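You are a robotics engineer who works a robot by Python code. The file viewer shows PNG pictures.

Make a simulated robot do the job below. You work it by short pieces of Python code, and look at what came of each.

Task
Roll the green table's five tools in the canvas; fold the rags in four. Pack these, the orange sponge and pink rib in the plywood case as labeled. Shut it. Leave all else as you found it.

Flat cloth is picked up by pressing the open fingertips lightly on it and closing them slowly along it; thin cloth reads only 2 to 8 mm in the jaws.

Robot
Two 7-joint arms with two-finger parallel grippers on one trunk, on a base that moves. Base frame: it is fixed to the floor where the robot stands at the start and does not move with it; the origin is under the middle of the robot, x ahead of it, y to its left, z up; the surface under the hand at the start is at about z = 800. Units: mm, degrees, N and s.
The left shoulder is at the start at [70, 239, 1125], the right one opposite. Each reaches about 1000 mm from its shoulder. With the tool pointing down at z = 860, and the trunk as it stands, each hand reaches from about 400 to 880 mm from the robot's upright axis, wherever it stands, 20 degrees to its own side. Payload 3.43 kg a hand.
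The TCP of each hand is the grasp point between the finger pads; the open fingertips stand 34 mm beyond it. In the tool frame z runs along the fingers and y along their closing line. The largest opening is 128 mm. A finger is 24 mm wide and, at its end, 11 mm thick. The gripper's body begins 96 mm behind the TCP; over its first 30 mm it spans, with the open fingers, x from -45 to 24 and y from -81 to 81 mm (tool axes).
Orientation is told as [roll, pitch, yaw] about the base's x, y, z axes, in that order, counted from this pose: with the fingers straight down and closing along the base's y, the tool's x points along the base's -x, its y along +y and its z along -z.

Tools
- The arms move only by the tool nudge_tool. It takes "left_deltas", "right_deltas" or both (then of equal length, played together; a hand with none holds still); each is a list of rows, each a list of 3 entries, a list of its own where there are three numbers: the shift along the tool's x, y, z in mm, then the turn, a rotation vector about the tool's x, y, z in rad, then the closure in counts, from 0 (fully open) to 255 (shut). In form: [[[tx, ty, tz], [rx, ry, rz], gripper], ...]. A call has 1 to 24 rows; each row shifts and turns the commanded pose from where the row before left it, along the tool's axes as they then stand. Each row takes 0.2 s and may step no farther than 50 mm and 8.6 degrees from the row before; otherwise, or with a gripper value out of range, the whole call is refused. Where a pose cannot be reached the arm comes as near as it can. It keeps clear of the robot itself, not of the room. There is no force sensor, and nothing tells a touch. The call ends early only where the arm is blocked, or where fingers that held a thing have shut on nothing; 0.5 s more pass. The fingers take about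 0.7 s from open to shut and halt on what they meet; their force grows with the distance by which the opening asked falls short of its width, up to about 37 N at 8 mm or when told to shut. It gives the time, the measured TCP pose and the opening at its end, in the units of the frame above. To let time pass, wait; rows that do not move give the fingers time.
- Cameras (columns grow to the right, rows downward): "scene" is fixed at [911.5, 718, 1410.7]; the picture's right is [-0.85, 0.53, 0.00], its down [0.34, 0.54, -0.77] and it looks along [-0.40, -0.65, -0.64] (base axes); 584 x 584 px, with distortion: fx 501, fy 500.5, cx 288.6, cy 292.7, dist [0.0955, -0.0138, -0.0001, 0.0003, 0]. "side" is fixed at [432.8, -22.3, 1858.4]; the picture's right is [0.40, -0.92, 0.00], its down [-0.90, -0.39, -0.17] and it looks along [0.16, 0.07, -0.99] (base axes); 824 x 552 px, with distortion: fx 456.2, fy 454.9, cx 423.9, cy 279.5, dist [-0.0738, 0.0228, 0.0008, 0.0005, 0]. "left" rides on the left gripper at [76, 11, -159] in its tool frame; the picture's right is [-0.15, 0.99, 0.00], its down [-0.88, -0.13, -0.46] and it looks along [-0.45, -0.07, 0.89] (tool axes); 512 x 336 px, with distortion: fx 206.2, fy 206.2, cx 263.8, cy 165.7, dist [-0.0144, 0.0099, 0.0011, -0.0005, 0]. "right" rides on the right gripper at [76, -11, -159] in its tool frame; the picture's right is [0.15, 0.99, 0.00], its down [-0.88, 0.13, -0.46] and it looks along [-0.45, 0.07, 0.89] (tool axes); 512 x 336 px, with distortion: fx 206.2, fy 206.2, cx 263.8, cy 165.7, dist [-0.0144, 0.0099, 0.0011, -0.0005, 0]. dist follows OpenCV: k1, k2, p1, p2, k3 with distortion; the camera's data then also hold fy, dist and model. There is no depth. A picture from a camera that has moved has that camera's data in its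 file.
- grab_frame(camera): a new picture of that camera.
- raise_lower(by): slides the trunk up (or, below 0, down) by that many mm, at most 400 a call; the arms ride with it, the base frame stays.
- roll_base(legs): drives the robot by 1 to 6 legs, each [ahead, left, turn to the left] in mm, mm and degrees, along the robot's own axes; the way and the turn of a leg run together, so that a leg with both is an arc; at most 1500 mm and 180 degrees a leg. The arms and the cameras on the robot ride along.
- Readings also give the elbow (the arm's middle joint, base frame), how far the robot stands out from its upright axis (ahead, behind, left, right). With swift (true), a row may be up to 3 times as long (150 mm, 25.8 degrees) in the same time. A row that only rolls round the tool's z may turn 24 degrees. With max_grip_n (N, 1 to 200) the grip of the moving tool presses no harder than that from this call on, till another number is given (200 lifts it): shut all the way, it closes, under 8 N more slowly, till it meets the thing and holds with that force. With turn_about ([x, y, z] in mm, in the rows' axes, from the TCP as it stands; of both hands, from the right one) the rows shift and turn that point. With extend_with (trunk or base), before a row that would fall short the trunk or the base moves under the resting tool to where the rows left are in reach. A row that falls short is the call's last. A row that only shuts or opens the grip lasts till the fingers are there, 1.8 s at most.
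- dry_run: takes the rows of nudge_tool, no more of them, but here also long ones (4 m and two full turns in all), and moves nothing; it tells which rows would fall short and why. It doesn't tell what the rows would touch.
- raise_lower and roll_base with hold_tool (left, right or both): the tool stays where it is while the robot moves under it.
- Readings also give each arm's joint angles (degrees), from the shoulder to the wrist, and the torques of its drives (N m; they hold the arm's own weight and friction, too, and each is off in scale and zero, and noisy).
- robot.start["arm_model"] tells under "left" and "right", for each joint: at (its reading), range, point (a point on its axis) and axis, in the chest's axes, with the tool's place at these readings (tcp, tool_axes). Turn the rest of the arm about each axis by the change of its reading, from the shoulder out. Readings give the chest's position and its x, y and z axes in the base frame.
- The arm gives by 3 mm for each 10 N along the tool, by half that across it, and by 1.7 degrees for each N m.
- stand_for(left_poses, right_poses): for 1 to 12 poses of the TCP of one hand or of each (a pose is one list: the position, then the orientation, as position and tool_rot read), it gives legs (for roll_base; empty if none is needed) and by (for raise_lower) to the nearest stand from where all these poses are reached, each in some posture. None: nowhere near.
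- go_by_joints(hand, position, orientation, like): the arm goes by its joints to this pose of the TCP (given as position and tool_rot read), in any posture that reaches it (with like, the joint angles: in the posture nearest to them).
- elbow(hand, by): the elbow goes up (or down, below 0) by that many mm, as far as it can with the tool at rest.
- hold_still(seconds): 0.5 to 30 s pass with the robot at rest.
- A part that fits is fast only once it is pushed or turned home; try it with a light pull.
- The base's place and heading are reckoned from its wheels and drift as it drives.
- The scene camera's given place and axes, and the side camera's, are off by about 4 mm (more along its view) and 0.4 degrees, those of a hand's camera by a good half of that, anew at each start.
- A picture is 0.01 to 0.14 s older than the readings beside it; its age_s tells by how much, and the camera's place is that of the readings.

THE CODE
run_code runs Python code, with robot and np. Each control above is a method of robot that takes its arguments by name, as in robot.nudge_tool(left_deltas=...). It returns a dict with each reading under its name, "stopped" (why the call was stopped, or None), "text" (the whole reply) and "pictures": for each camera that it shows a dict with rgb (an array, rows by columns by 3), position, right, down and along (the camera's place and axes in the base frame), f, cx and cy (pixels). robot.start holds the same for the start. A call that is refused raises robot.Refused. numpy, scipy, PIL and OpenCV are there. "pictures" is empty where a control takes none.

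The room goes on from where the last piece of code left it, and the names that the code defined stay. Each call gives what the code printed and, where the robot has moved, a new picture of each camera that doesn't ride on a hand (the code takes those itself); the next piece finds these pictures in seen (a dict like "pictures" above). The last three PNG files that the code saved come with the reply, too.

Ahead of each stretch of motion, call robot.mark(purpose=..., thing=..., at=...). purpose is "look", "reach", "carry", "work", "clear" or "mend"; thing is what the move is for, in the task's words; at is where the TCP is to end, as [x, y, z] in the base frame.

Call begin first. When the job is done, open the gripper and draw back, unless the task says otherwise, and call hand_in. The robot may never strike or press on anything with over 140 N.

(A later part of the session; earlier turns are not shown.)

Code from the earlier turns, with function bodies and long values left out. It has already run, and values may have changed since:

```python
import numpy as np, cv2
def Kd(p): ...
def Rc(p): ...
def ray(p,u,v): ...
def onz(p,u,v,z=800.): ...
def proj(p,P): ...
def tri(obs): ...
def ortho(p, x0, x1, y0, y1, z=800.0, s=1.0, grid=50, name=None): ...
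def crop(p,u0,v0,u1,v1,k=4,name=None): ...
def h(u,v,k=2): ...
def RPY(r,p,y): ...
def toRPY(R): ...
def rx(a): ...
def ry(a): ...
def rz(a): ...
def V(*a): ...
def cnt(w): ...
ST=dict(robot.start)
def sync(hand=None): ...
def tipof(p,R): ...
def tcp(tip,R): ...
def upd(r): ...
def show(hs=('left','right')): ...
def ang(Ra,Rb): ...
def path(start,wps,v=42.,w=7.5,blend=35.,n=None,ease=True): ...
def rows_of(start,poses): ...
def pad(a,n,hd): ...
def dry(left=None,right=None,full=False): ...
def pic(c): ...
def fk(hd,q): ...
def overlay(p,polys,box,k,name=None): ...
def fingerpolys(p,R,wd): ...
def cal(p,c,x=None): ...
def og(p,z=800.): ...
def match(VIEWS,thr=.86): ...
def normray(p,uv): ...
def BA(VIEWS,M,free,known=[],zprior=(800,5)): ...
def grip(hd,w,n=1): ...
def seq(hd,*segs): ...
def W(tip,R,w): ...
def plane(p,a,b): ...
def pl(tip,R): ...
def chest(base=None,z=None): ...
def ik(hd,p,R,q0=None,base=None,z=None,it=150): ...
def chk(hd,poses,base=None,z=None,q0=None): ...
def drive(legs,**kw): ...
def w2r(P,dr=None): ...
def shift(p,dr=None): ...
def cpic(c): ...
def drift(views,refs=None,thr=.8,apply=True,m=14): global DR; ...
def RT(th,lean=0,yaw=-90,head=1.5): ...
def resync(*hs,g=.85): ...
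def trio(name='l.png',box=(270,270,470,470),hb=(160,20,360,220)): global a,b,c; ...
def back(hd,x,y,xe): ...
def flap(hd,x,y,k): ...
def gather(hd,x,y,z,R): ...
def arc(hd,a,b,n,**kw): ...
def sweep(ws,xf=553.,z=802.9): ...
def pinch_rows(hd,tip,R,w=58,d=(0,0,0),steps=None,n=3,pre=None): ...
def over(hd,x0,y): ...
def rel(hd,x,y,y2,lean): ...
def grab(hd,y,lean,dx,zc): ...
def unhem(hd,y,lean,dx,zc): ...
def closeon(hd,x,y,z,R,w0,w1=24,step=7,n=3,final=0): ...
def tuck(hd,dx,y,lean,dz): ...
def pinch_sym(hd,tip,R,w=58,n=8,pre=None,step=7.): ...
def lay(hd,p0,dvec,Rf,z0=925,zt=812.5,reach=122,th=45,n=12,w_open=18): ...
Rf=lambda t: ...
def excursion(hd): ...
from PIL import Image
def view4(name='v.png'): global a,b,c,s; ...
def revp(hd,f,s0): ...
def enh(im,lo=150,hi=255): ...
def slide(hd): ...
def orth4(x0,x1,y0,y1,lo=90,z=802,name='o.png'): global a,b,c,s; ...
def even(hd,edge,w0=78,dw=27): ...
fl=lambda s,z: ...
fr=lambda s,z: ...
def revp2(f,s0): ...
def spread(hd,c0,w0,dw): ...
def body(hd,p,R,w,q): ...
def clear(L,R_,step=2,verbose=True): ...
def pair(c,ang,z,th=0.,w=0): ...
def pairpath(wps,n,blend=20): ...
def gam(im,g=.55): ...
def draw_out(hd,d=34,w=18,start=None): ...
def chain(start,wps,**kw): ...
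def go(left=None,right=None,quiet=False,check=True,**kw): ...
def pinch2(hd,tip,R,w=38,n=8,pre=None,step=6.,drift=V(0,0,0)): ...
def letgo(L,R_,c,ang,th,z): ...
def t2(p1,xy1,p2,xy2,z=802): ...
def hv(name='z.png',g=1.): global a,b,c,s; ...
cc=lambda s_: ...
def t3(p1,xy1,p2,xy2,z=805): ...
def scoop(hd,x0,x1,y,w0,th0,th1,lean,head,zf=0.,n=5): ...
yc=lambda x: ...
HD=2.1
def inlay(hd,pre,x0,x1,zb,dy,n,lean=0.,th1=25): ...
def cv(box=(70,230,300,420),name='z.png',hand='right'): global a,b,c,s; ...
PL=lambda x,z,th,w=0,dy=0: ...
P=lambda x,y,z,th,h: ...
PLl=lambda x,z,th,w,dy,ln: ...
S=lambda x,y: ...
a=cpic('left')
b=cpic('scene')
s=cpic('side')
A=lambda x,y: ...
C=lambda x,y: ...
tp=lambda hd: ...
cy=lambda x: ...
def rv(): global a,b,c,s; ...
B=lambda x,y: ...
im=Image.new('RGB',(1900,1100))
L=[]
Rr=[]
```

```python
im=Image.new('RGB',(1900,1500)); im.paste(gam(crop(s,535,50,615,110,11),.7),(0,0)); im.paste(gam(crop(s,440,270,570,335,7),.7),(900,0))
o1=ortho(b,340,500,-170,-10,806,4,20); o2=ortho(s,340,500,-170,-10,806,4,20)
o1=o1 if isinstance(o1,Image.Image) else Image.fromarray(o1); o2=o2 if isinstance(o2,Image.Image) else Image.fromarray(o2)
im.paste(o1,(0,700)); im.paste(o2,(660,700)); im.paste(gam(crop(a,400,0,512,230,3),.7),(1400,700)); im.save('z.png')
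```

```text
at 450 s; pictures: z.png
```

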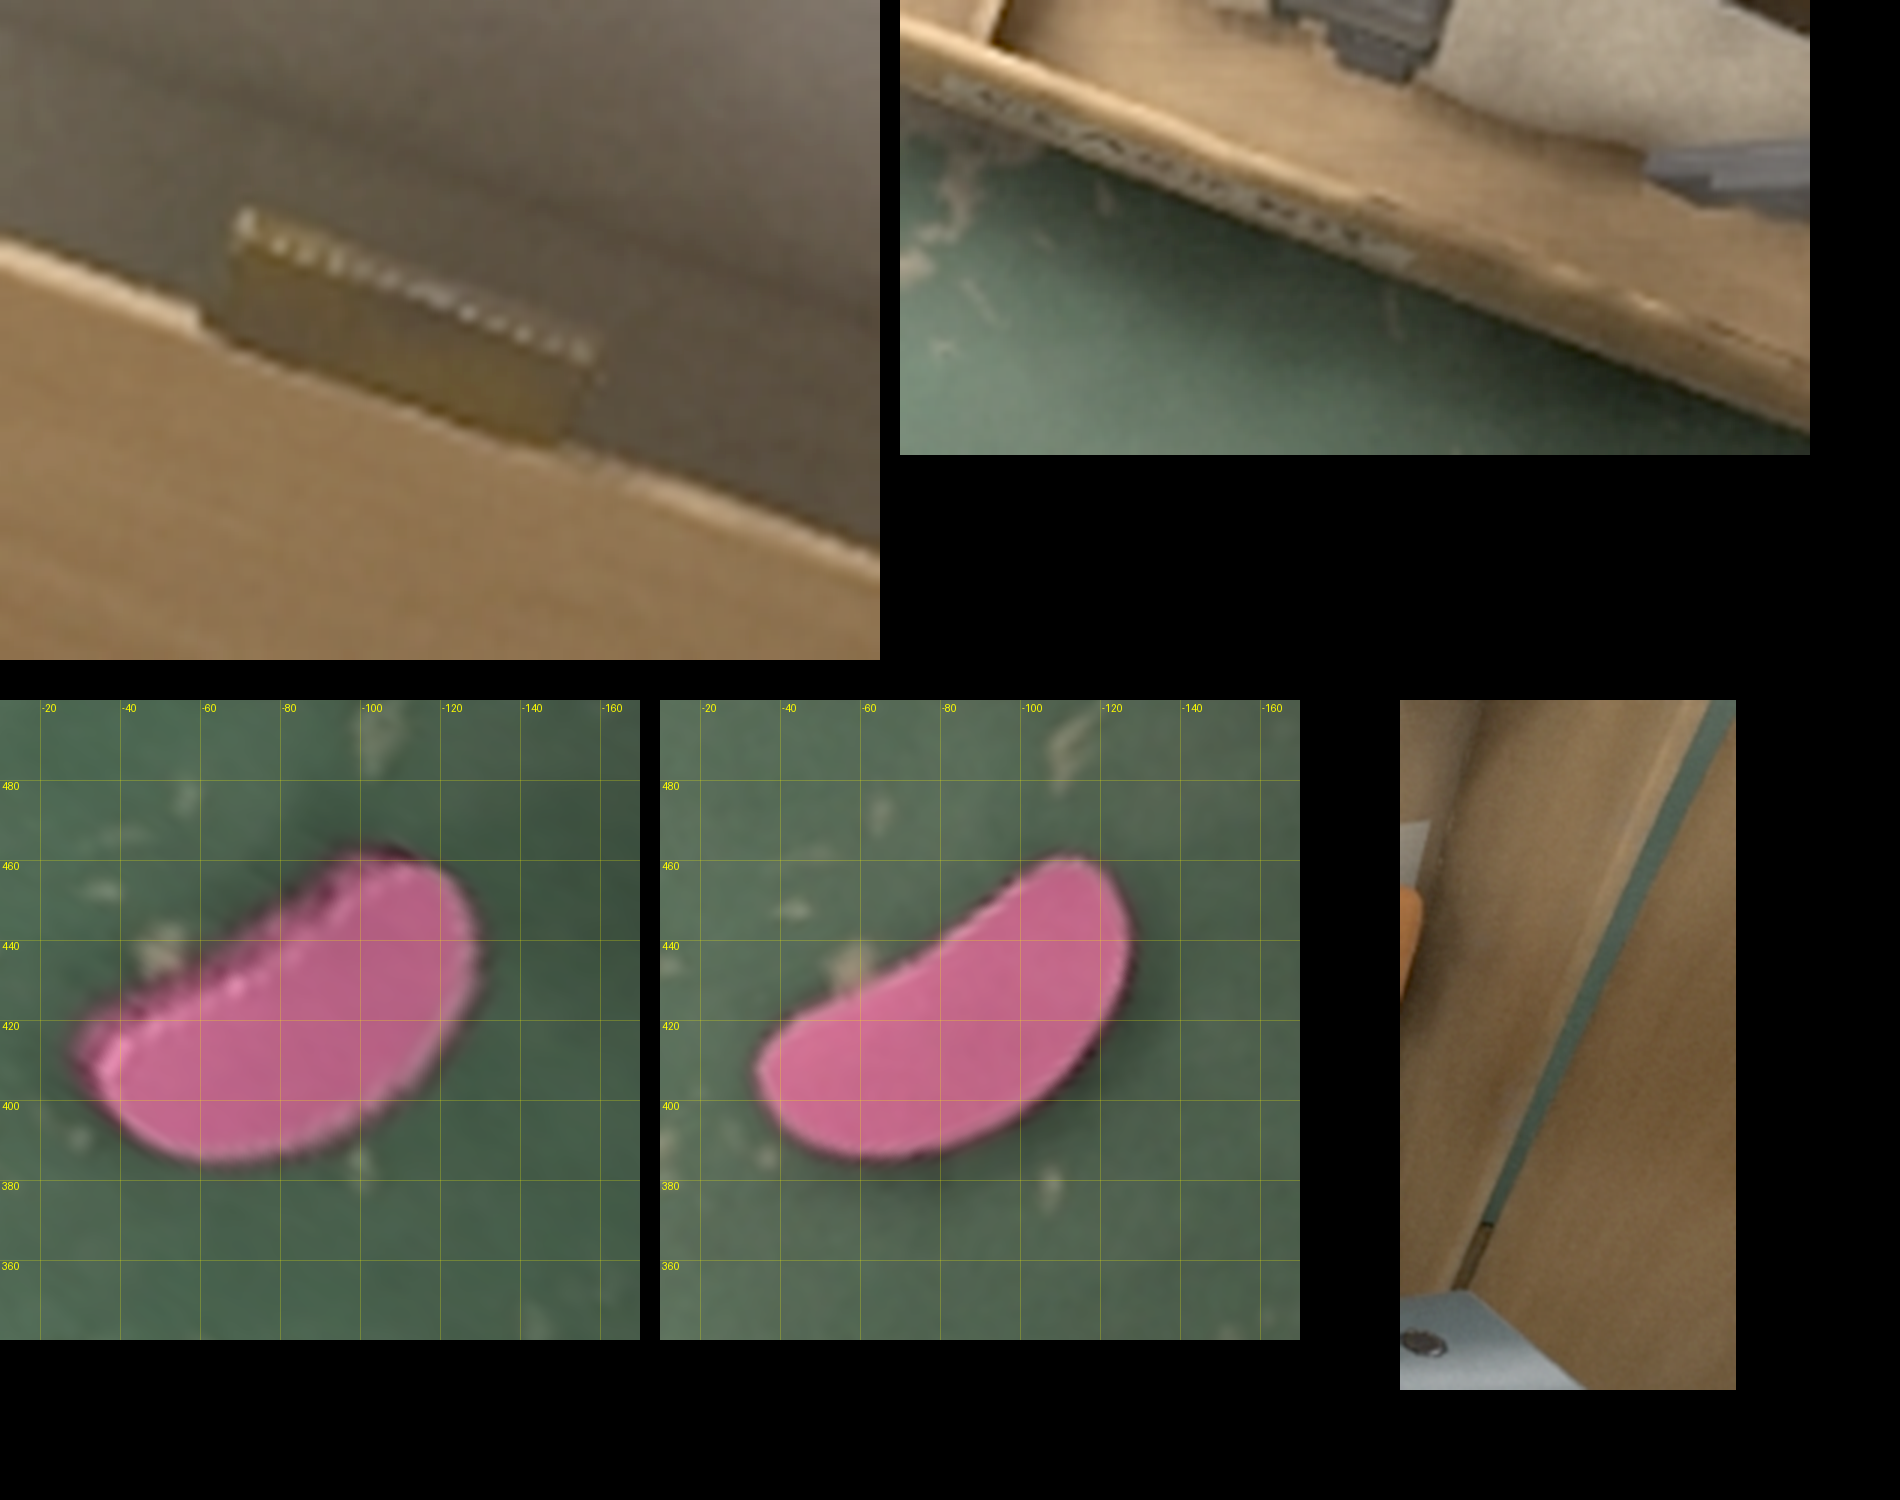

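```python
robot.mark(purpose='reach',thing='pink rib',at=[415,-84,875])
RB=RT(0,0,head=28)
L=seq('left',('p',[W(V(685,-85,925),RT(2,-10,head=2),66),W(V(600,150,965),RT(6,-8,head=2),66),W(V(560,300,965),RT(8,-5,head=2),66)],dict(n=14,blend=45)))
Rr=seq('right',('p',[W(V(680,-212,916),RT(1,14,head=3),66),W(V(520,-140,912),RT(0,5,head=19),66),W(V(415,-84,868),RB,66),W(V(415,-84,842),RB,66)],dict(n=14,blend=35)))
print(min(o[1] for o in clear(L,Rr,1)))
go(left=L,right=Rr,max_grip_n=200)
a=cpic('left'); b=cpic('scene'); c=cpic('right'); s=cpic('side')
im=Image.new('RGB',(1900,700))
o1=ortho(c,340,500,-170,-10,806,4,20); o1=o1 if isinstance(o1,Image.Image) else Image.fromarray(o1)
im.paste(o1,(0,0)); im.paste(crop(c,0,0,512,336,2),(700,0)); im.save('z.png')
```

```text
[(0, 43, 13, 53, 0.0), (1, 56, 24, 53, 0.0), (2, 67, 22, 53, 0.0), (3, 82, 20, 53, 0.0), (4, 98, 18, 53, 0.0), (5, 114, 17, 53, 0.0), (6, 132, 17, 53, 0.0), (7, 151, 17, 53, 0.0), (8, 173, 17, 53, 0.0), (9, 196, 17, 53, 0.0), (10, 220, 17, 53, 0.0), (11, 246, 17, 53, 0.0), (12, 267, 17, 53, 0.0), (13, 277, 17, 53, 0.0), (13, 277, 17, 53, 0.0)]
q [ 122.   83. -107.  122.  100.  -92.  -48.] [ 106.   -1. -105.  129.  -87.   69.    9.]
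43
t 454.0 stopped None base [98.0, -150.6, -0.4] chest z 1125.1
  left tcp [556.2 304.9 997.8] rot [7.7, -5.0, -88.8] tip [560.8 302.1 964.2] open 66.2 err [ 1.   2.1 -0.7] q [121.7, 83.1, -105.8, 122.2, 100.0, -92.1, -48.2] elb [249.0, 511.0, 1161.0]
  right tcp [415.3 -84.7 876.3] rot [-0.1, -0.1, -62.1] tip [415.3 -84.8 842.3] open 65.9 err [ 0.3 -0.7  0.3] q [105.8, -0.9, -104.5, 129.9, -87.0, 68.8, 9.6] elb [577.0, -356.0, 1234.0]
at 454 s; pictures: scene, side, z.png
```

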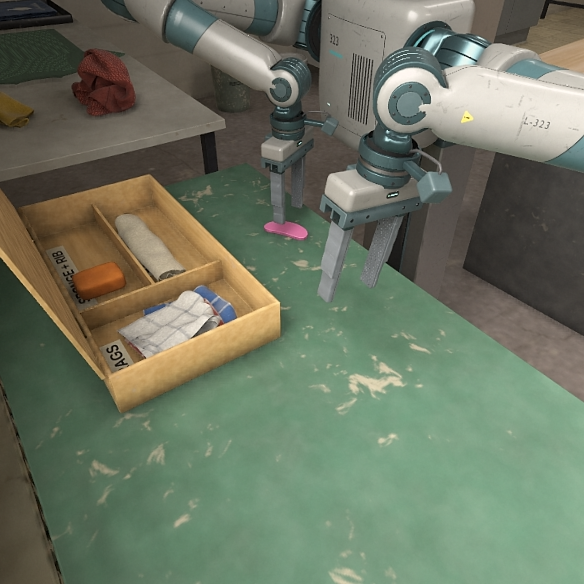

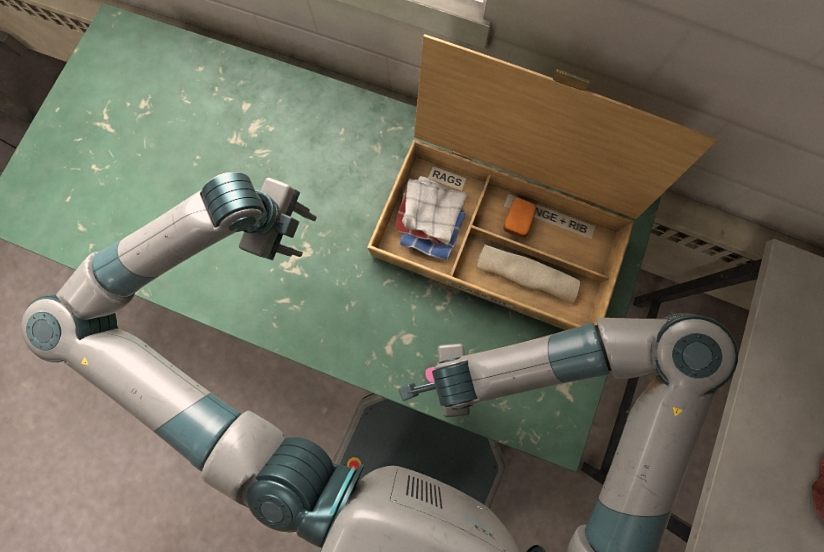

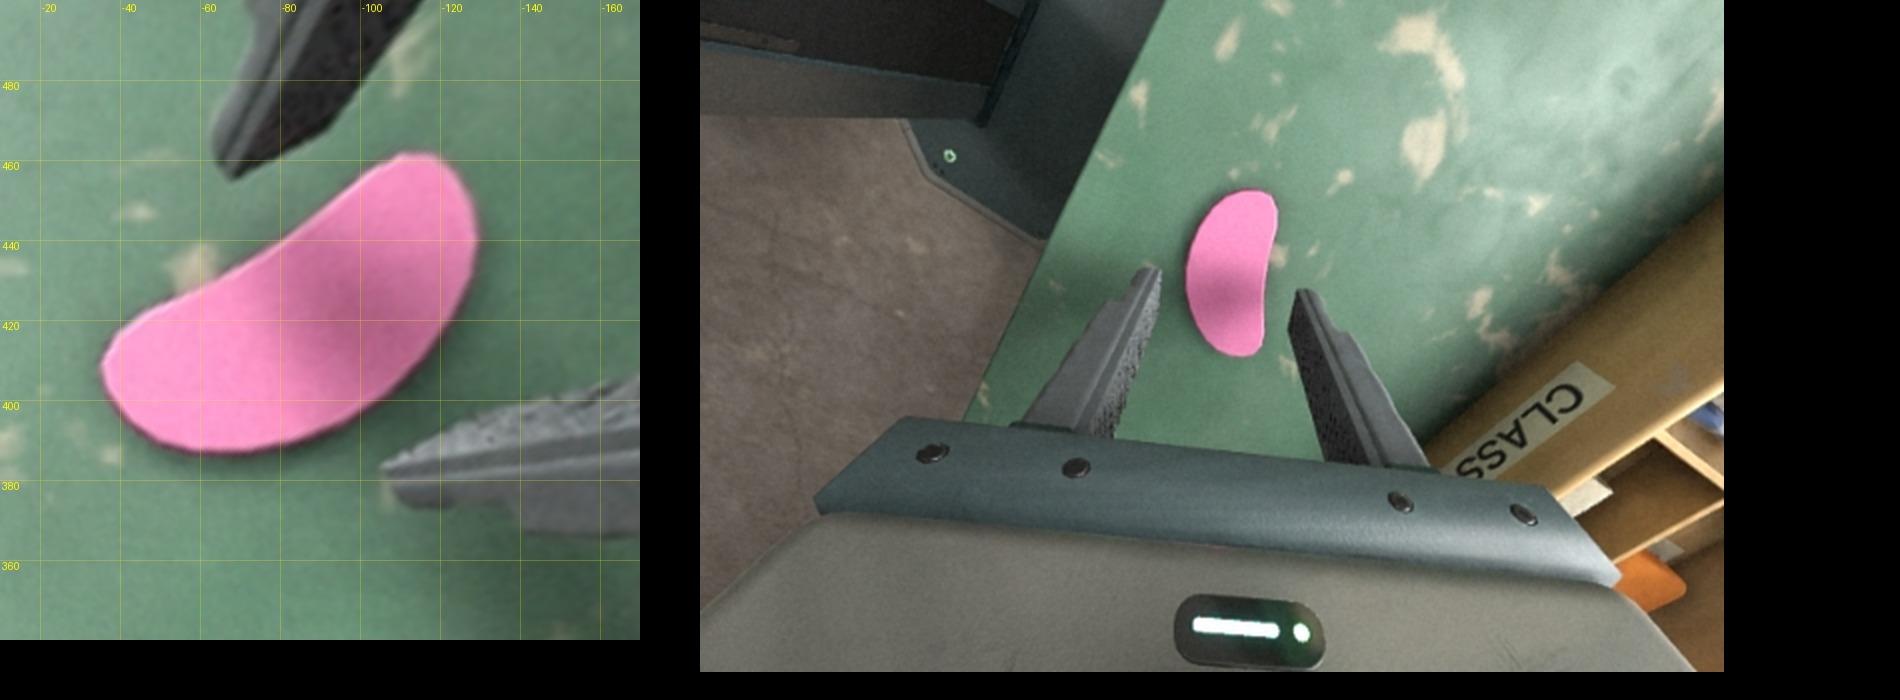

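```python
robot.mark(purpose='reach',thing='pink rib',at=[416,-84,835])
RB=RT(0,0,head=28.5)
Rr=seq('right',('p',[W(V(415.7,-84,815),RB,60),W(V(415.7,-84,800.2),RB,56)],dict(n=5,blend=6)))
go(right=Rr,quiet=True)
print(ST['right_position'])
go(right=seq('right',('g',0,1)),max_grip_n=11)
robot.mark(purpose='carry',thing='pink rib',at=[823,-232,843])
Rr=seq('right',('p',[W(V(416,-84,825),RB,0),W(V(432,-90,872),RT(0,0,head=27),0)],dict(n=4,blend=12)))
go(right=Rr)
c=cpic('right'); b=cpic('scene')
im=Image.new('RGB',(1900,800)); im.paste(crop(c,150,40,400,230,4),(0,0)); im.paste(crop(b,220,150,340,270,6),(1020,0)); im.save('z.png')
```

```text
[415.8, -83.9, 834.5]
t 456.5 stopped None base [98.0, -150.6, -0.4] chest z 1126.2
  right tcp [415.4 -84.6 834.6] rot [-0.1, -0.1, -61.6] tip [415.4 -84.7 800.6] open 48.8 err [-0.3 -0.6  0.4] q [101.9, -2.2, -109.4, 129.2, -93.2, 67.2, 10.9] elb [583.0, -347.0, 1204.0]
t 458.0 stopped None base [98.0, -150.6, -0.4] chest z 1124.6
  right tcp [432.3 -90.2 906. ] rot [-0.2, -0.1, -63.0] tip [432.2 -90.3 872. ] open 48.6 err [ 0.3 -0.2  0. ] q [108.8, 2.1, -102.3, 128.6, -81.8, 69.6, 5.3] elb [571.0, -377.0, 1257.0]
at 458 s; pictures: scene, side, z.png
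```

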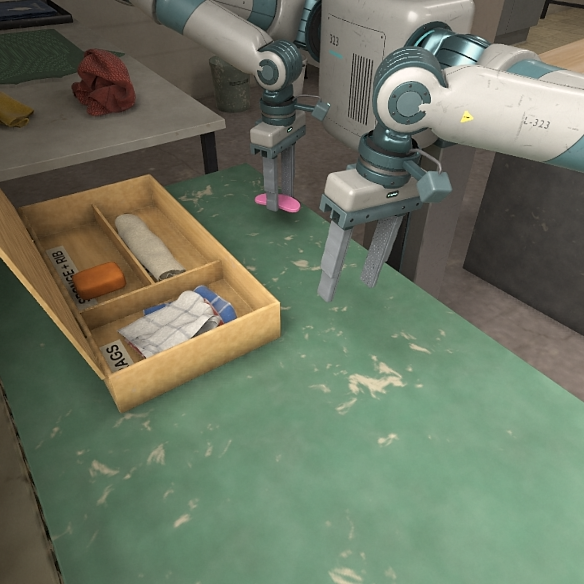

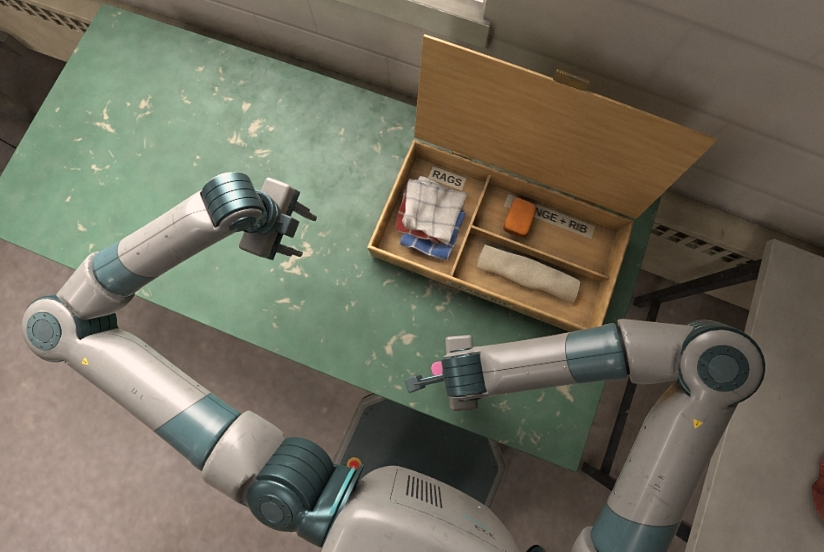

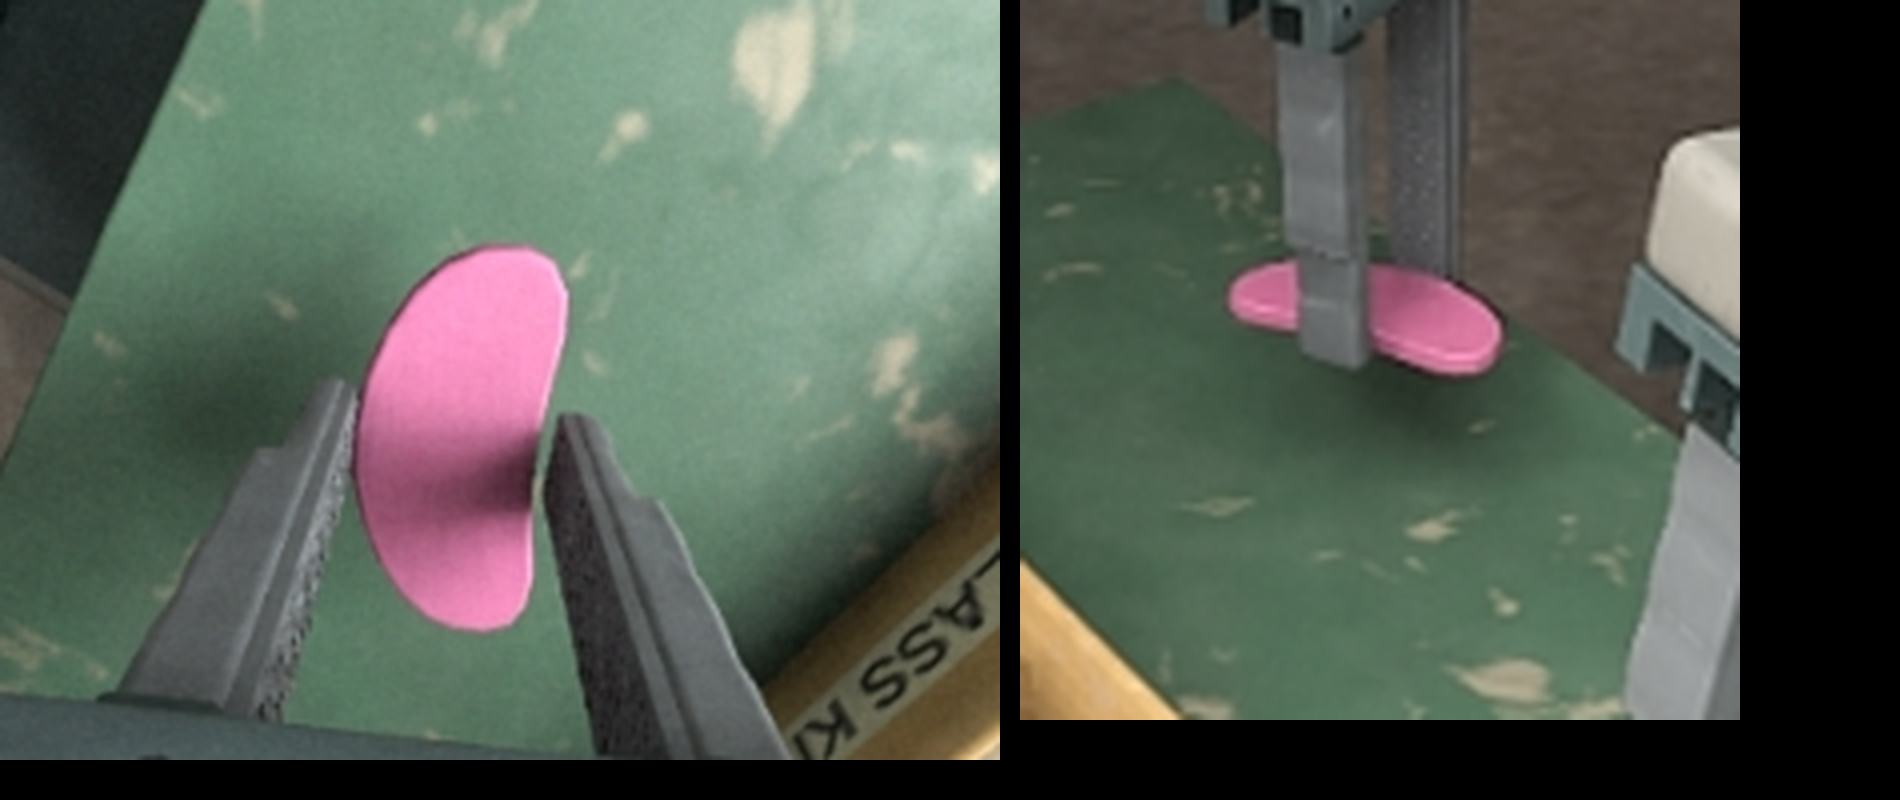

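```python
RQ=RT(1,0,head=HD)
Rr=seq('right',('p',[W(V(520,-122,922),RT(0,0,head=21),0),W(V(790,-226,922),RT(2,0,head=4),0),W(V(821,-232,885),RQ,0),W(V(821,-232,824),RQ,0)],dict(n=17,blend=32)))
Rr+=[W(V(821,-232,815),RQ,0),W(V(821,-232,809),RQ,0)]
go(right=Rr)
c=cpic('right'); b=cpic('scene')
im=Image.new('RGB',(1900,800)); im.paste(crop(c,130,20,420,230,3),(0,0)); im.paste(crop(b,10,160,190,310,5),(920,0)); im.save('z.png')
```

```text
t 462.2 stopped None base [98.0, -150.6, -0.4] chest z 1125.6
  right tcp [ 821.  -232.7  843.5] rot [1.1, -0.2, -87.9] tip [ 821.7 -232.8  809.5] open 48.6 err [ 0.6 -0.7  0.5] q [95.5, 14.5, -108.3, 69.1, -79.9, 75.5, -40.2] elb [583.0, -471.0, 1156.0]
at 462 s; pictures: scene, side, z.png
```

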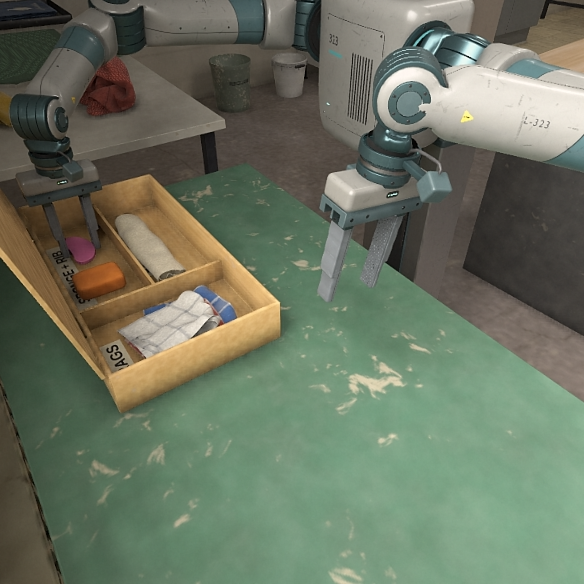

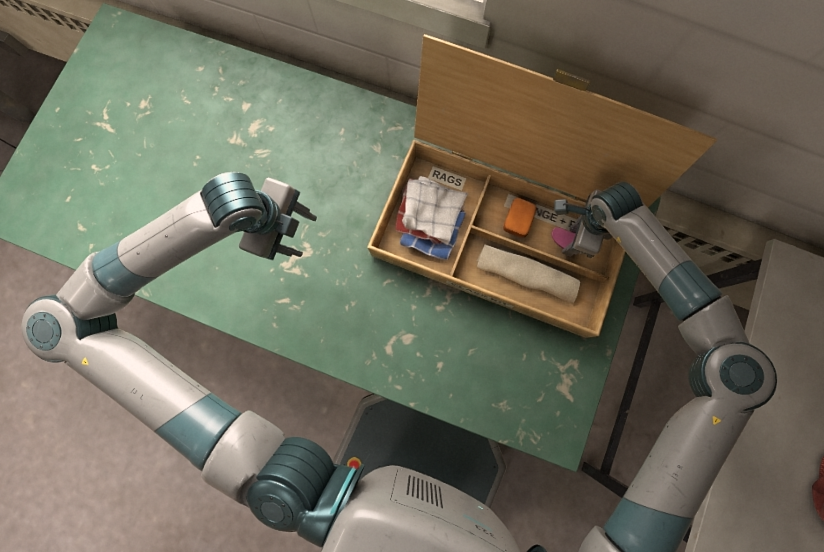

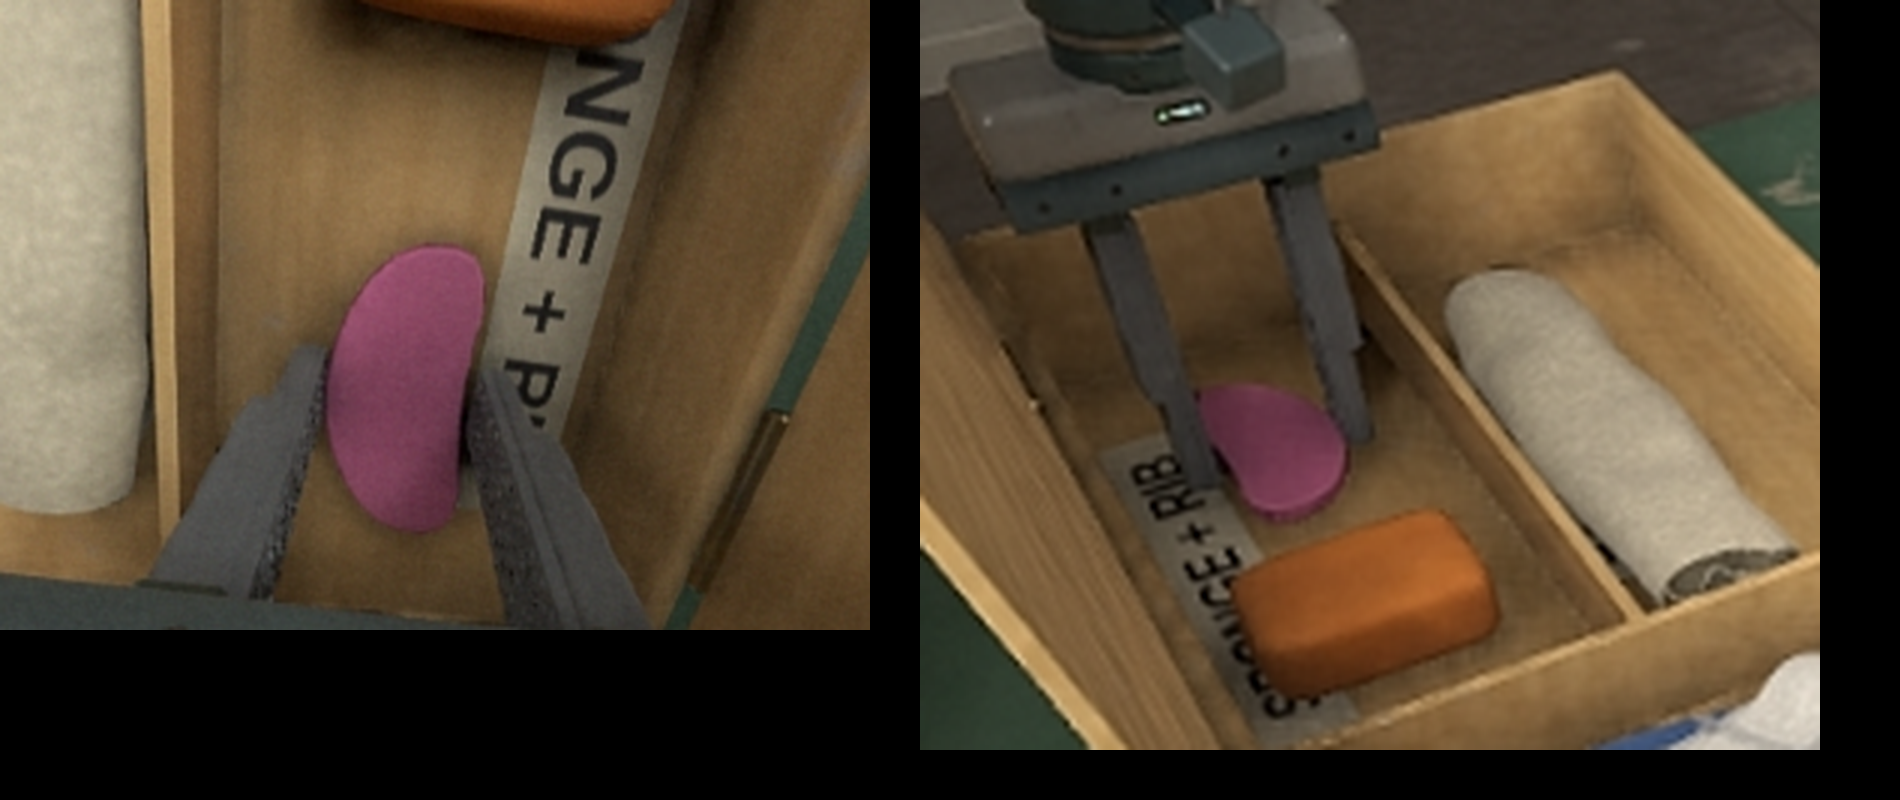

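```python
s=cpic('side'); a=cpic('left')
im=Image.new('RGB',(1900,1500)); im.paste(gam(crop(c,340,110,440,240,6),.7),(0,0)); im.paste(gam(crop(b,0,180,140,420,4),.7),(620,0)); im.paste(gam(crop(s,400,20,470,170,5),.7),(1200,0))
im.paste(gam(crop(s,535,50,615,110,8),.7),(0,1000)); im.paste(gam(crop(s,670,110,740,180,7),.7),(700,1000)); im.save('z.png')
```

```text
at 462 s; pictures: z.png
```

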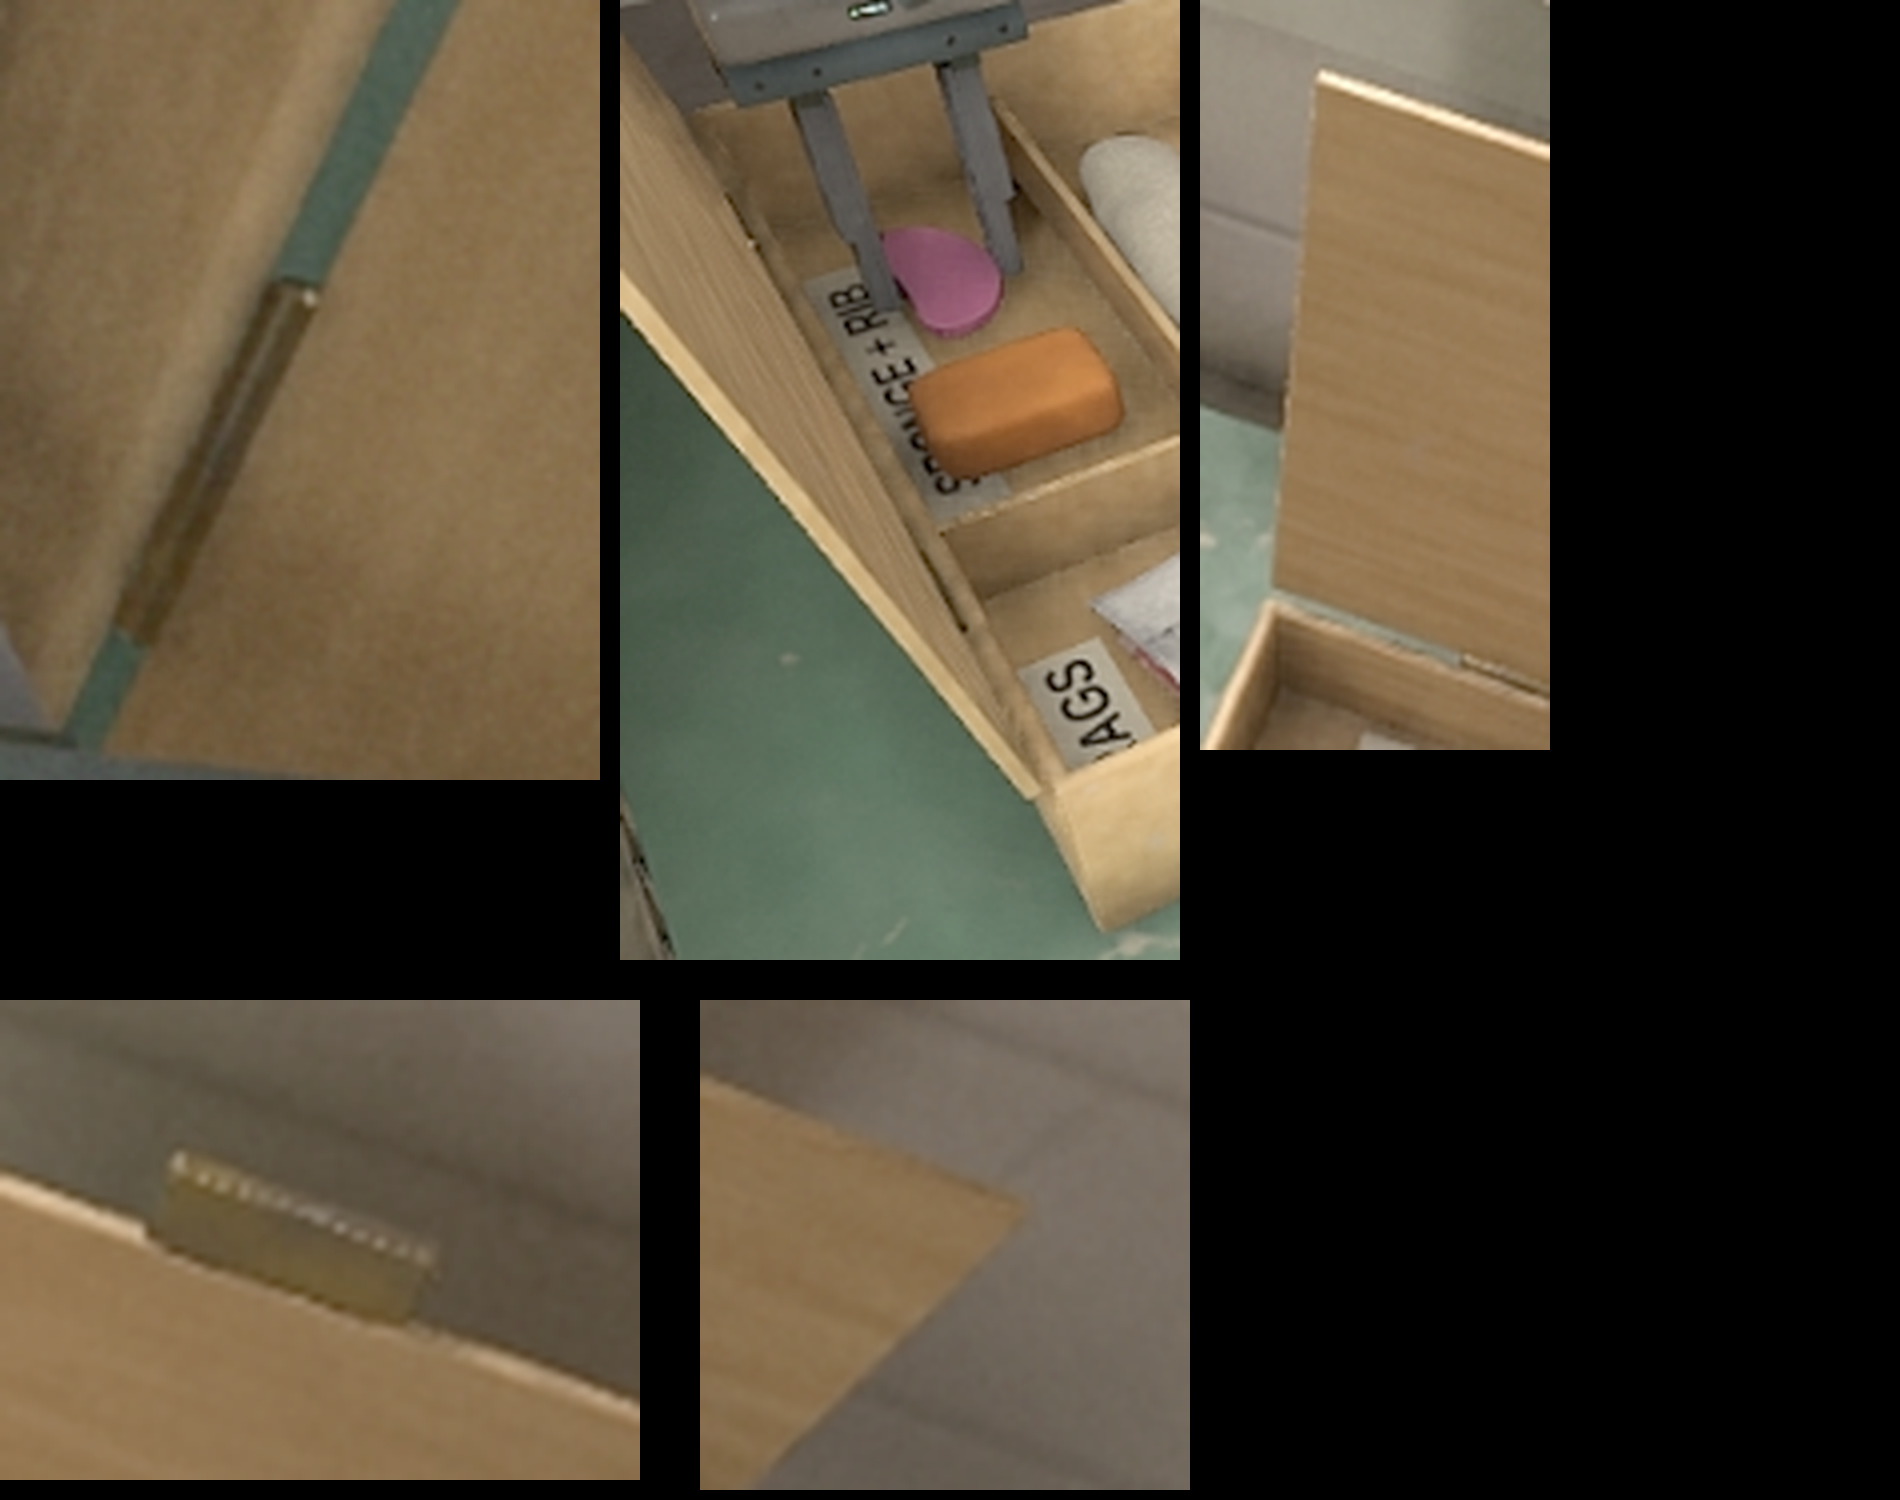

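```python
Cc=lambda x,y:(c,340+x/6,110+y/6); Bb=lambda x,y:(b,(x-620)/4,180+y/4); S1=lambda x,y:(s,400+(x-1200)/5,20+y/5); S2=lambda x,y:(s,535+x/8,50+(y-1000)/8); S3=lambda x,y:(s,670+(x-700)/7,110+(y-1000)/7)
print('knuckle2 +y end',tri([Cc(298,285),Bb(750,243)]))
print('knuckle1 +y end',tri([S1(1462,661),Bb(963,628)]))
print('lid bottom +y inner corner',tri([S1(1274,588),Bb(1038,790)]))
print('case BL',tri([S1(1270,602),Bb(1057,792)]))
ex=V(np.cos(np.radians(HD)),np.sin(np.radians(HD)),0); ey=V(-ex[1],ex[0],0)
def onplane(obs,p0,n):
    p,u,v=obs; r=ray(p,u,v); o=np.array(p['position'],float); return o+r*((p0-o)@n)/(r@n)
pL=V(888,201,880)
for nm,o in [('lid top +y inner (side)',S1(1319,84)),('lid top +y outer (side)',S1(1322,70)),('lid edge inner (scene)',Bb(620,270)),('lid edge outer (scene)',Bb(620,308)),('bot inner',Bb(1038,790)),('bot outer',Bb(1030,800))]:
    print(nm,[onplane(o,pL+ey*d,ey).round(1) for d in (0,3)])
```

```text
knuckle2 +y end (array([ 898.8, -195.4,  881.1]), [0.3, 0.3])
knuckle1 +y end (array([886.7, 105.5, 878.5]), [0.6, 0.6])
lid bottom +y inner corner (array([886. , 199.5, 879.7]), [0.0, 0.0])
case BL (array([880.7, 199.4, 875.2]), [0.1, 0.1])
lid top +y inner (side) [array([ 944.5,  203.1, 1152.2]), array([ 952.2,  206.4, 1141.7])]
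lid top +y outer (side) [array([ 947.4,  203.2, 1156.1]), array([ 955.1,  206.5, 1145.7])]
lid edge inner (scene) [array([ 934.5,  202.7, 1113.4]), array([ 934.3,  205.7, 1115.1])]
lid edge outer (scene) [array([ 938. ,  202.8, 1103.1]), array([ 937.9,  205.8, 1104.9])]
bot inner [array([886.1, 200.9, 881.2]), array([886.2, 203.9, 884.2])]
bot outer [array([889.4, 201.1, 878.3]), array([889.6, 204.1, 881.4])]
at 462 s; pictures: none, as the robot has not moved
```

```python
H0=V(894,-68,880)
def lidf(phi):
    "unit vectors: along the lid from the hinge, and out of its outer face; phi = opening angle"
    p=np.radians(phi); return -ex*np.cos(p)+V(0,0,1)*np.sin(p), ex*np.sin(p)+V(0,0,1)*np.cos(p)
for phi0 in (102,104):
    er,en=lidf(phi0)
    for nm,o in [('tab top +y',S2(178,1165)),('tab top -y',S2(432,1260)),('tab root +y',S2(160,1245)),('tab root -y',S2(408,1327)),('lid -y corner',S3(1025,1212)),('lid +y corner',S1(1319,84))]:
        X=onplane(o,H0+en*1.5,en); print(phi0,nm,X.round(1),'r',round((X-H0)@er,1),'y',round((X-H0)@ey,1))
```

```text
102 tab top +y [ 957.5  -37.  1176.7] r 303.6 y 28.6
102 tab top -y [ 959.4  -94.1 1175.7] r 302.6 y -28.5
102 tab root +y [ 953.2  -40.6 1156.1] r 282.5 y 25.2
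102 tab root -y [ 955.7  -96.5 1157.7] r 284.3 y -30.8
102 lid -y corner [ 964.  -335.5 1155.8] r 282.3 y -269.9
102 lid +y corner [ 943.7  202.7 1153.2] r 279.6 y 268.7
104 tab top +y [ 965.8  -37.3 1166.1] r 295.2 y 28.0
104 tab top -y [ 967.7  -95.3 1165.1] r 294.2 y -29.9
104 tab root +y [ 960.9  -40.9 1145.9] r 274.4 y 24.6
104 tab root -y [ 963.4  -97.7 1147.5] r 276.1 y -32.2
104 lid -y corner [ 971.8 -340.1 1145.6] r 274.1 y -274.8
104 lid +y corner [ 951.1  205.9 1143.1] r 271.5 y 271.6
at 462 s; pictures: none, as the robot has not moved
```

```python
RE=302.; YT=0.
def cage(phi,d,w=None,th=None,back=0.,extra=0.):
    """pose with the lid's tab between the fingers; the lower finger just under the lid at opening angle phi"""
    th=np.interp(phi,[0,102.5],[58,44]) if th is None else th
    ln=np.interp(phi,[40,102.5],[0,5])
    R=RT(th,ln,head=HD); t=R[:,2]; u=ex*np.cos(np.radians(th))+V(0,0,1)*np.sin(np.radians(th))
    er,en=lidf(phi); al=np.radians(th+phi-90); t2_=-er*np.cos(al)+en*np.sin(al)
    need=(6.5+7+d*abs(np.sin(al)))/np.cos(al)
    w=max(need,25) if w is None else w
    E=H0+er*RE+en*1.5+ey*YT
    low=E+d*t2_-u*max(0,(d+12*np.sin(np.radians(ln)))*np.tan(al))     # inner tip edge of the lower finger
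    return W(low+u*w/2-t*back,R,w+extra)
q=None
for phi in (102.5,90,75,60,45,30,15,0):
    p,R,w=cage(phi,np.interp(phi,[0,25,102],[14,18,18])); q,e,pts=ik('right',p,R,q); tip=p+34*R[:,2]
    print(phi,tip.round(),'w',round(w),'err',round(e,1),q.round(),'elb',pts[3].round(),'wr',pts[5].round())
```

```text
102.5 [ 971.  -65. 1160.] w 52 err 0.0 [ 115.   -3. -101.   49.  -94.   64.  -38.] elb [ 552. -334. 1298.] wr [ 785.  -96. 1353.]
90 [ 908.  -67. 1169.] w 38 err 0.0 [ 120.    3. -103.   69.  -98.   66.  -23.] elb [ 537. -379. 1336.] wr [ 716.  -93. 1357.]
75 [ 832.  -70. 1161.] w 28 err 0.0 [ 125.    6. -105.   88. -102.   69.   -7.] elb [ 517. -408. 1367.] wr [ 633.  -91. 1343.]
60 [ 762.  -73. 1135.] w 25 err 0.0 [ 128.    7. -105.  104. -106.   73.    9.] elb [ 504. -414. 1385.] wr [ 556.  -88. 1309.]
45 [ 702.  -75. 1092.] w 25 err 0.0 [ 129.    5. -107.  116. -111.   78.   24.] elb [ 502. -397. 1388.] wr [ 490.  -85. 1258.]
30 [ 655.  -77. 1032.] w 25 err 0.0 [ 126.   -0. -110.  126. -117.   84.   39.] elb [ 514. -361. 1371.] wr [ 437.  -85. 1191.]
15 [623. -78. 961.] w 25 err 0.0 [ 120.   -7. -115.  131. -125.   91.   52.] elb [ 535. -311. 1326.] wr [ 400.  -86. 1112.]
0 [611. -78. 885.] w 25 err 0.0 [ 111.  -13. -123.  131. -134.   97.   60.] elb [ 555. -269. 1254.] wr [ 382.  -87. 1028.]
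at 462 s; pictures: none, as the robot has not moved
```

```python
robot.mark(purpose='clear',thing='pink rib',at=[820,-232,920])
Rr=[W(V(821,-232,809),RQ,55),W(V(821,-232,810),RQ,57),W(V(821,-232,818),RQ,57),W(V(821,-232,840),RQ,57)]
pre=cage(102.5,18,back=52,extra=12); print((pre[0]+34*pre[1][:,2]).round())
o=chain(Rr[-1],[W(V(820,-230,895),RT(2,0,head=HD),57),W(V(835,-165,1070),RT(24,3,head=HD),60),W(V(890,-85,1185),RT(40,5,head=HD),64),pre],n=15,blend=45)
go(right=Rr+o[:2],quiet=True,max_grip_n=200)
robot.mark(purpose='reach',thing='case lid',at=pre[0].round().tolist())
go(right=o[2:])
c=cpic('right'); b=cpic('scene'); s=cpic('side')
im=Image.new('RGB',(1900,1100)); im.paste(gam(crop(c,0,0,512,336,2),.8),(0,0)); im.paste(gam(crop(s,500,30,660,170,5),.8),(1050,0)); im.save('z.png')
```

```text
[ 935.  -71. 1197.]
t 467.9 stopped None base [98.0, -150.6, -0.4] chest z 1124.8
  right tcp [ 911.5  -75.6 1220.9] rot [44.1, 3.5, -84.5] tip [ 934.9  -71.8 1196.5] open 64.6 err [-0.5 -0.8 -0.2] q [119.7, 0.7, -100.2, 58.7, -93.5, 67.9, -32.8] elb [538.0, -366.0, 1333.0]
at 468 s; pictures: scene, side, z.png
```

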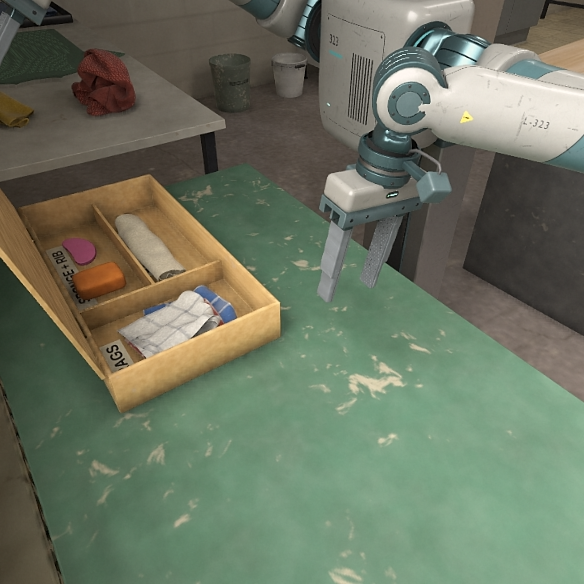

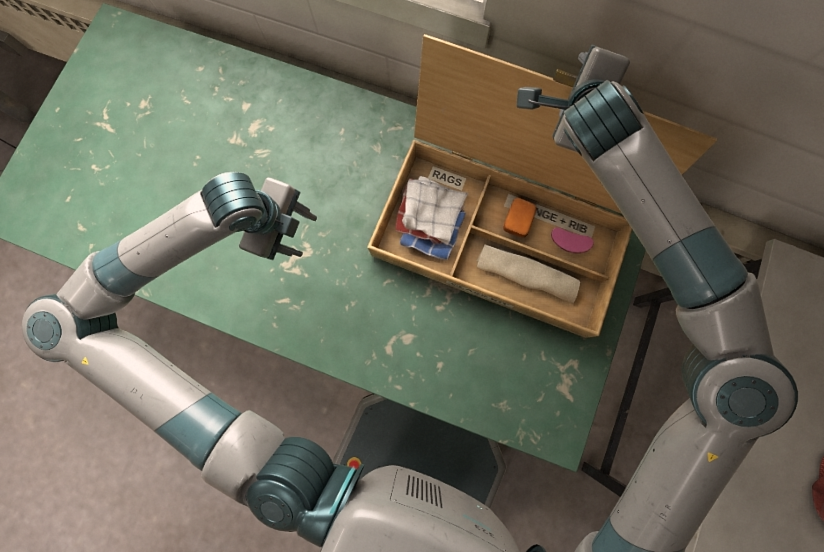

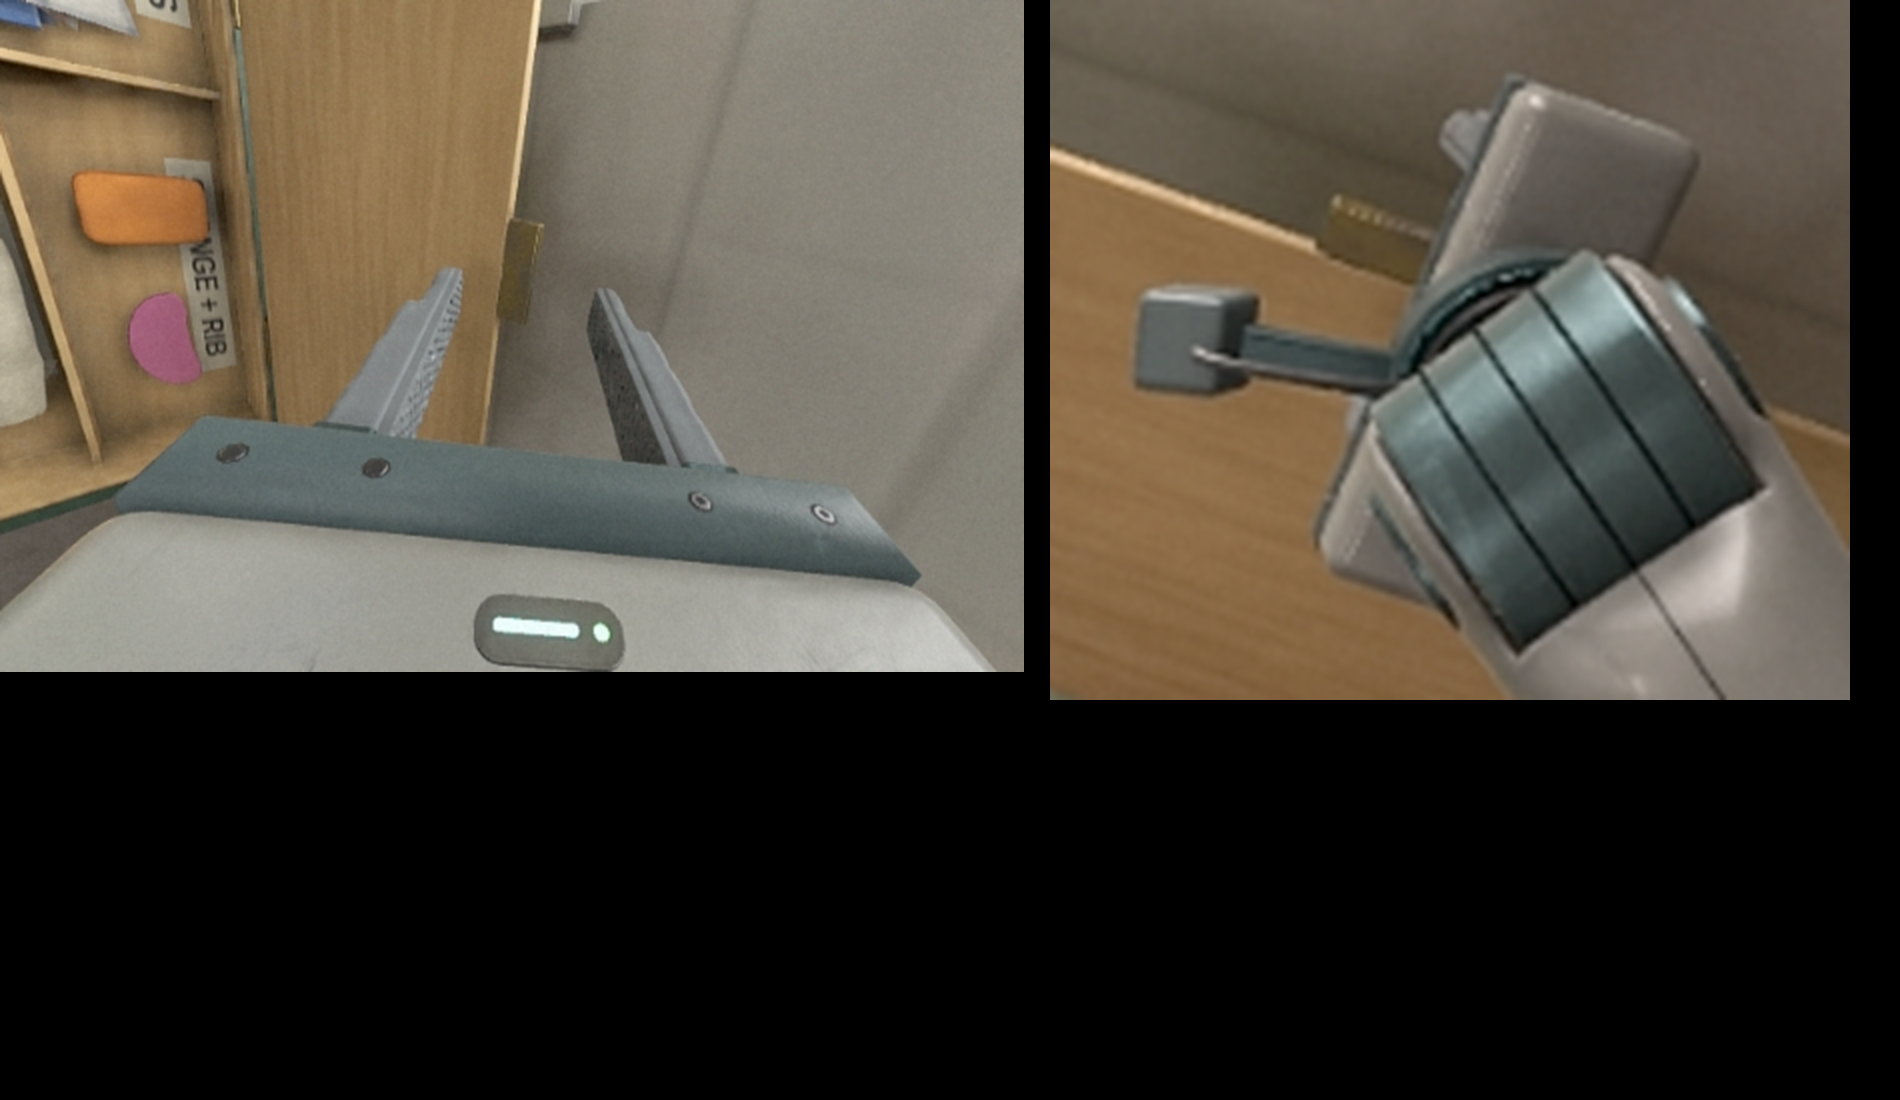

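```python
im=Image.new('RGB',(1900,1700)); im.paste(gam(crop(c,230,95,300,175,9),.8),(0,0)); im.paste(gam(crop(s,360,130,640,345,4),.8),(660,0)); im.paste(gam(crop(b,30,170,290,400,3),.8),(0,900)); im.save('z.png')
```

```text
at 468 s; pictures: z.png
```

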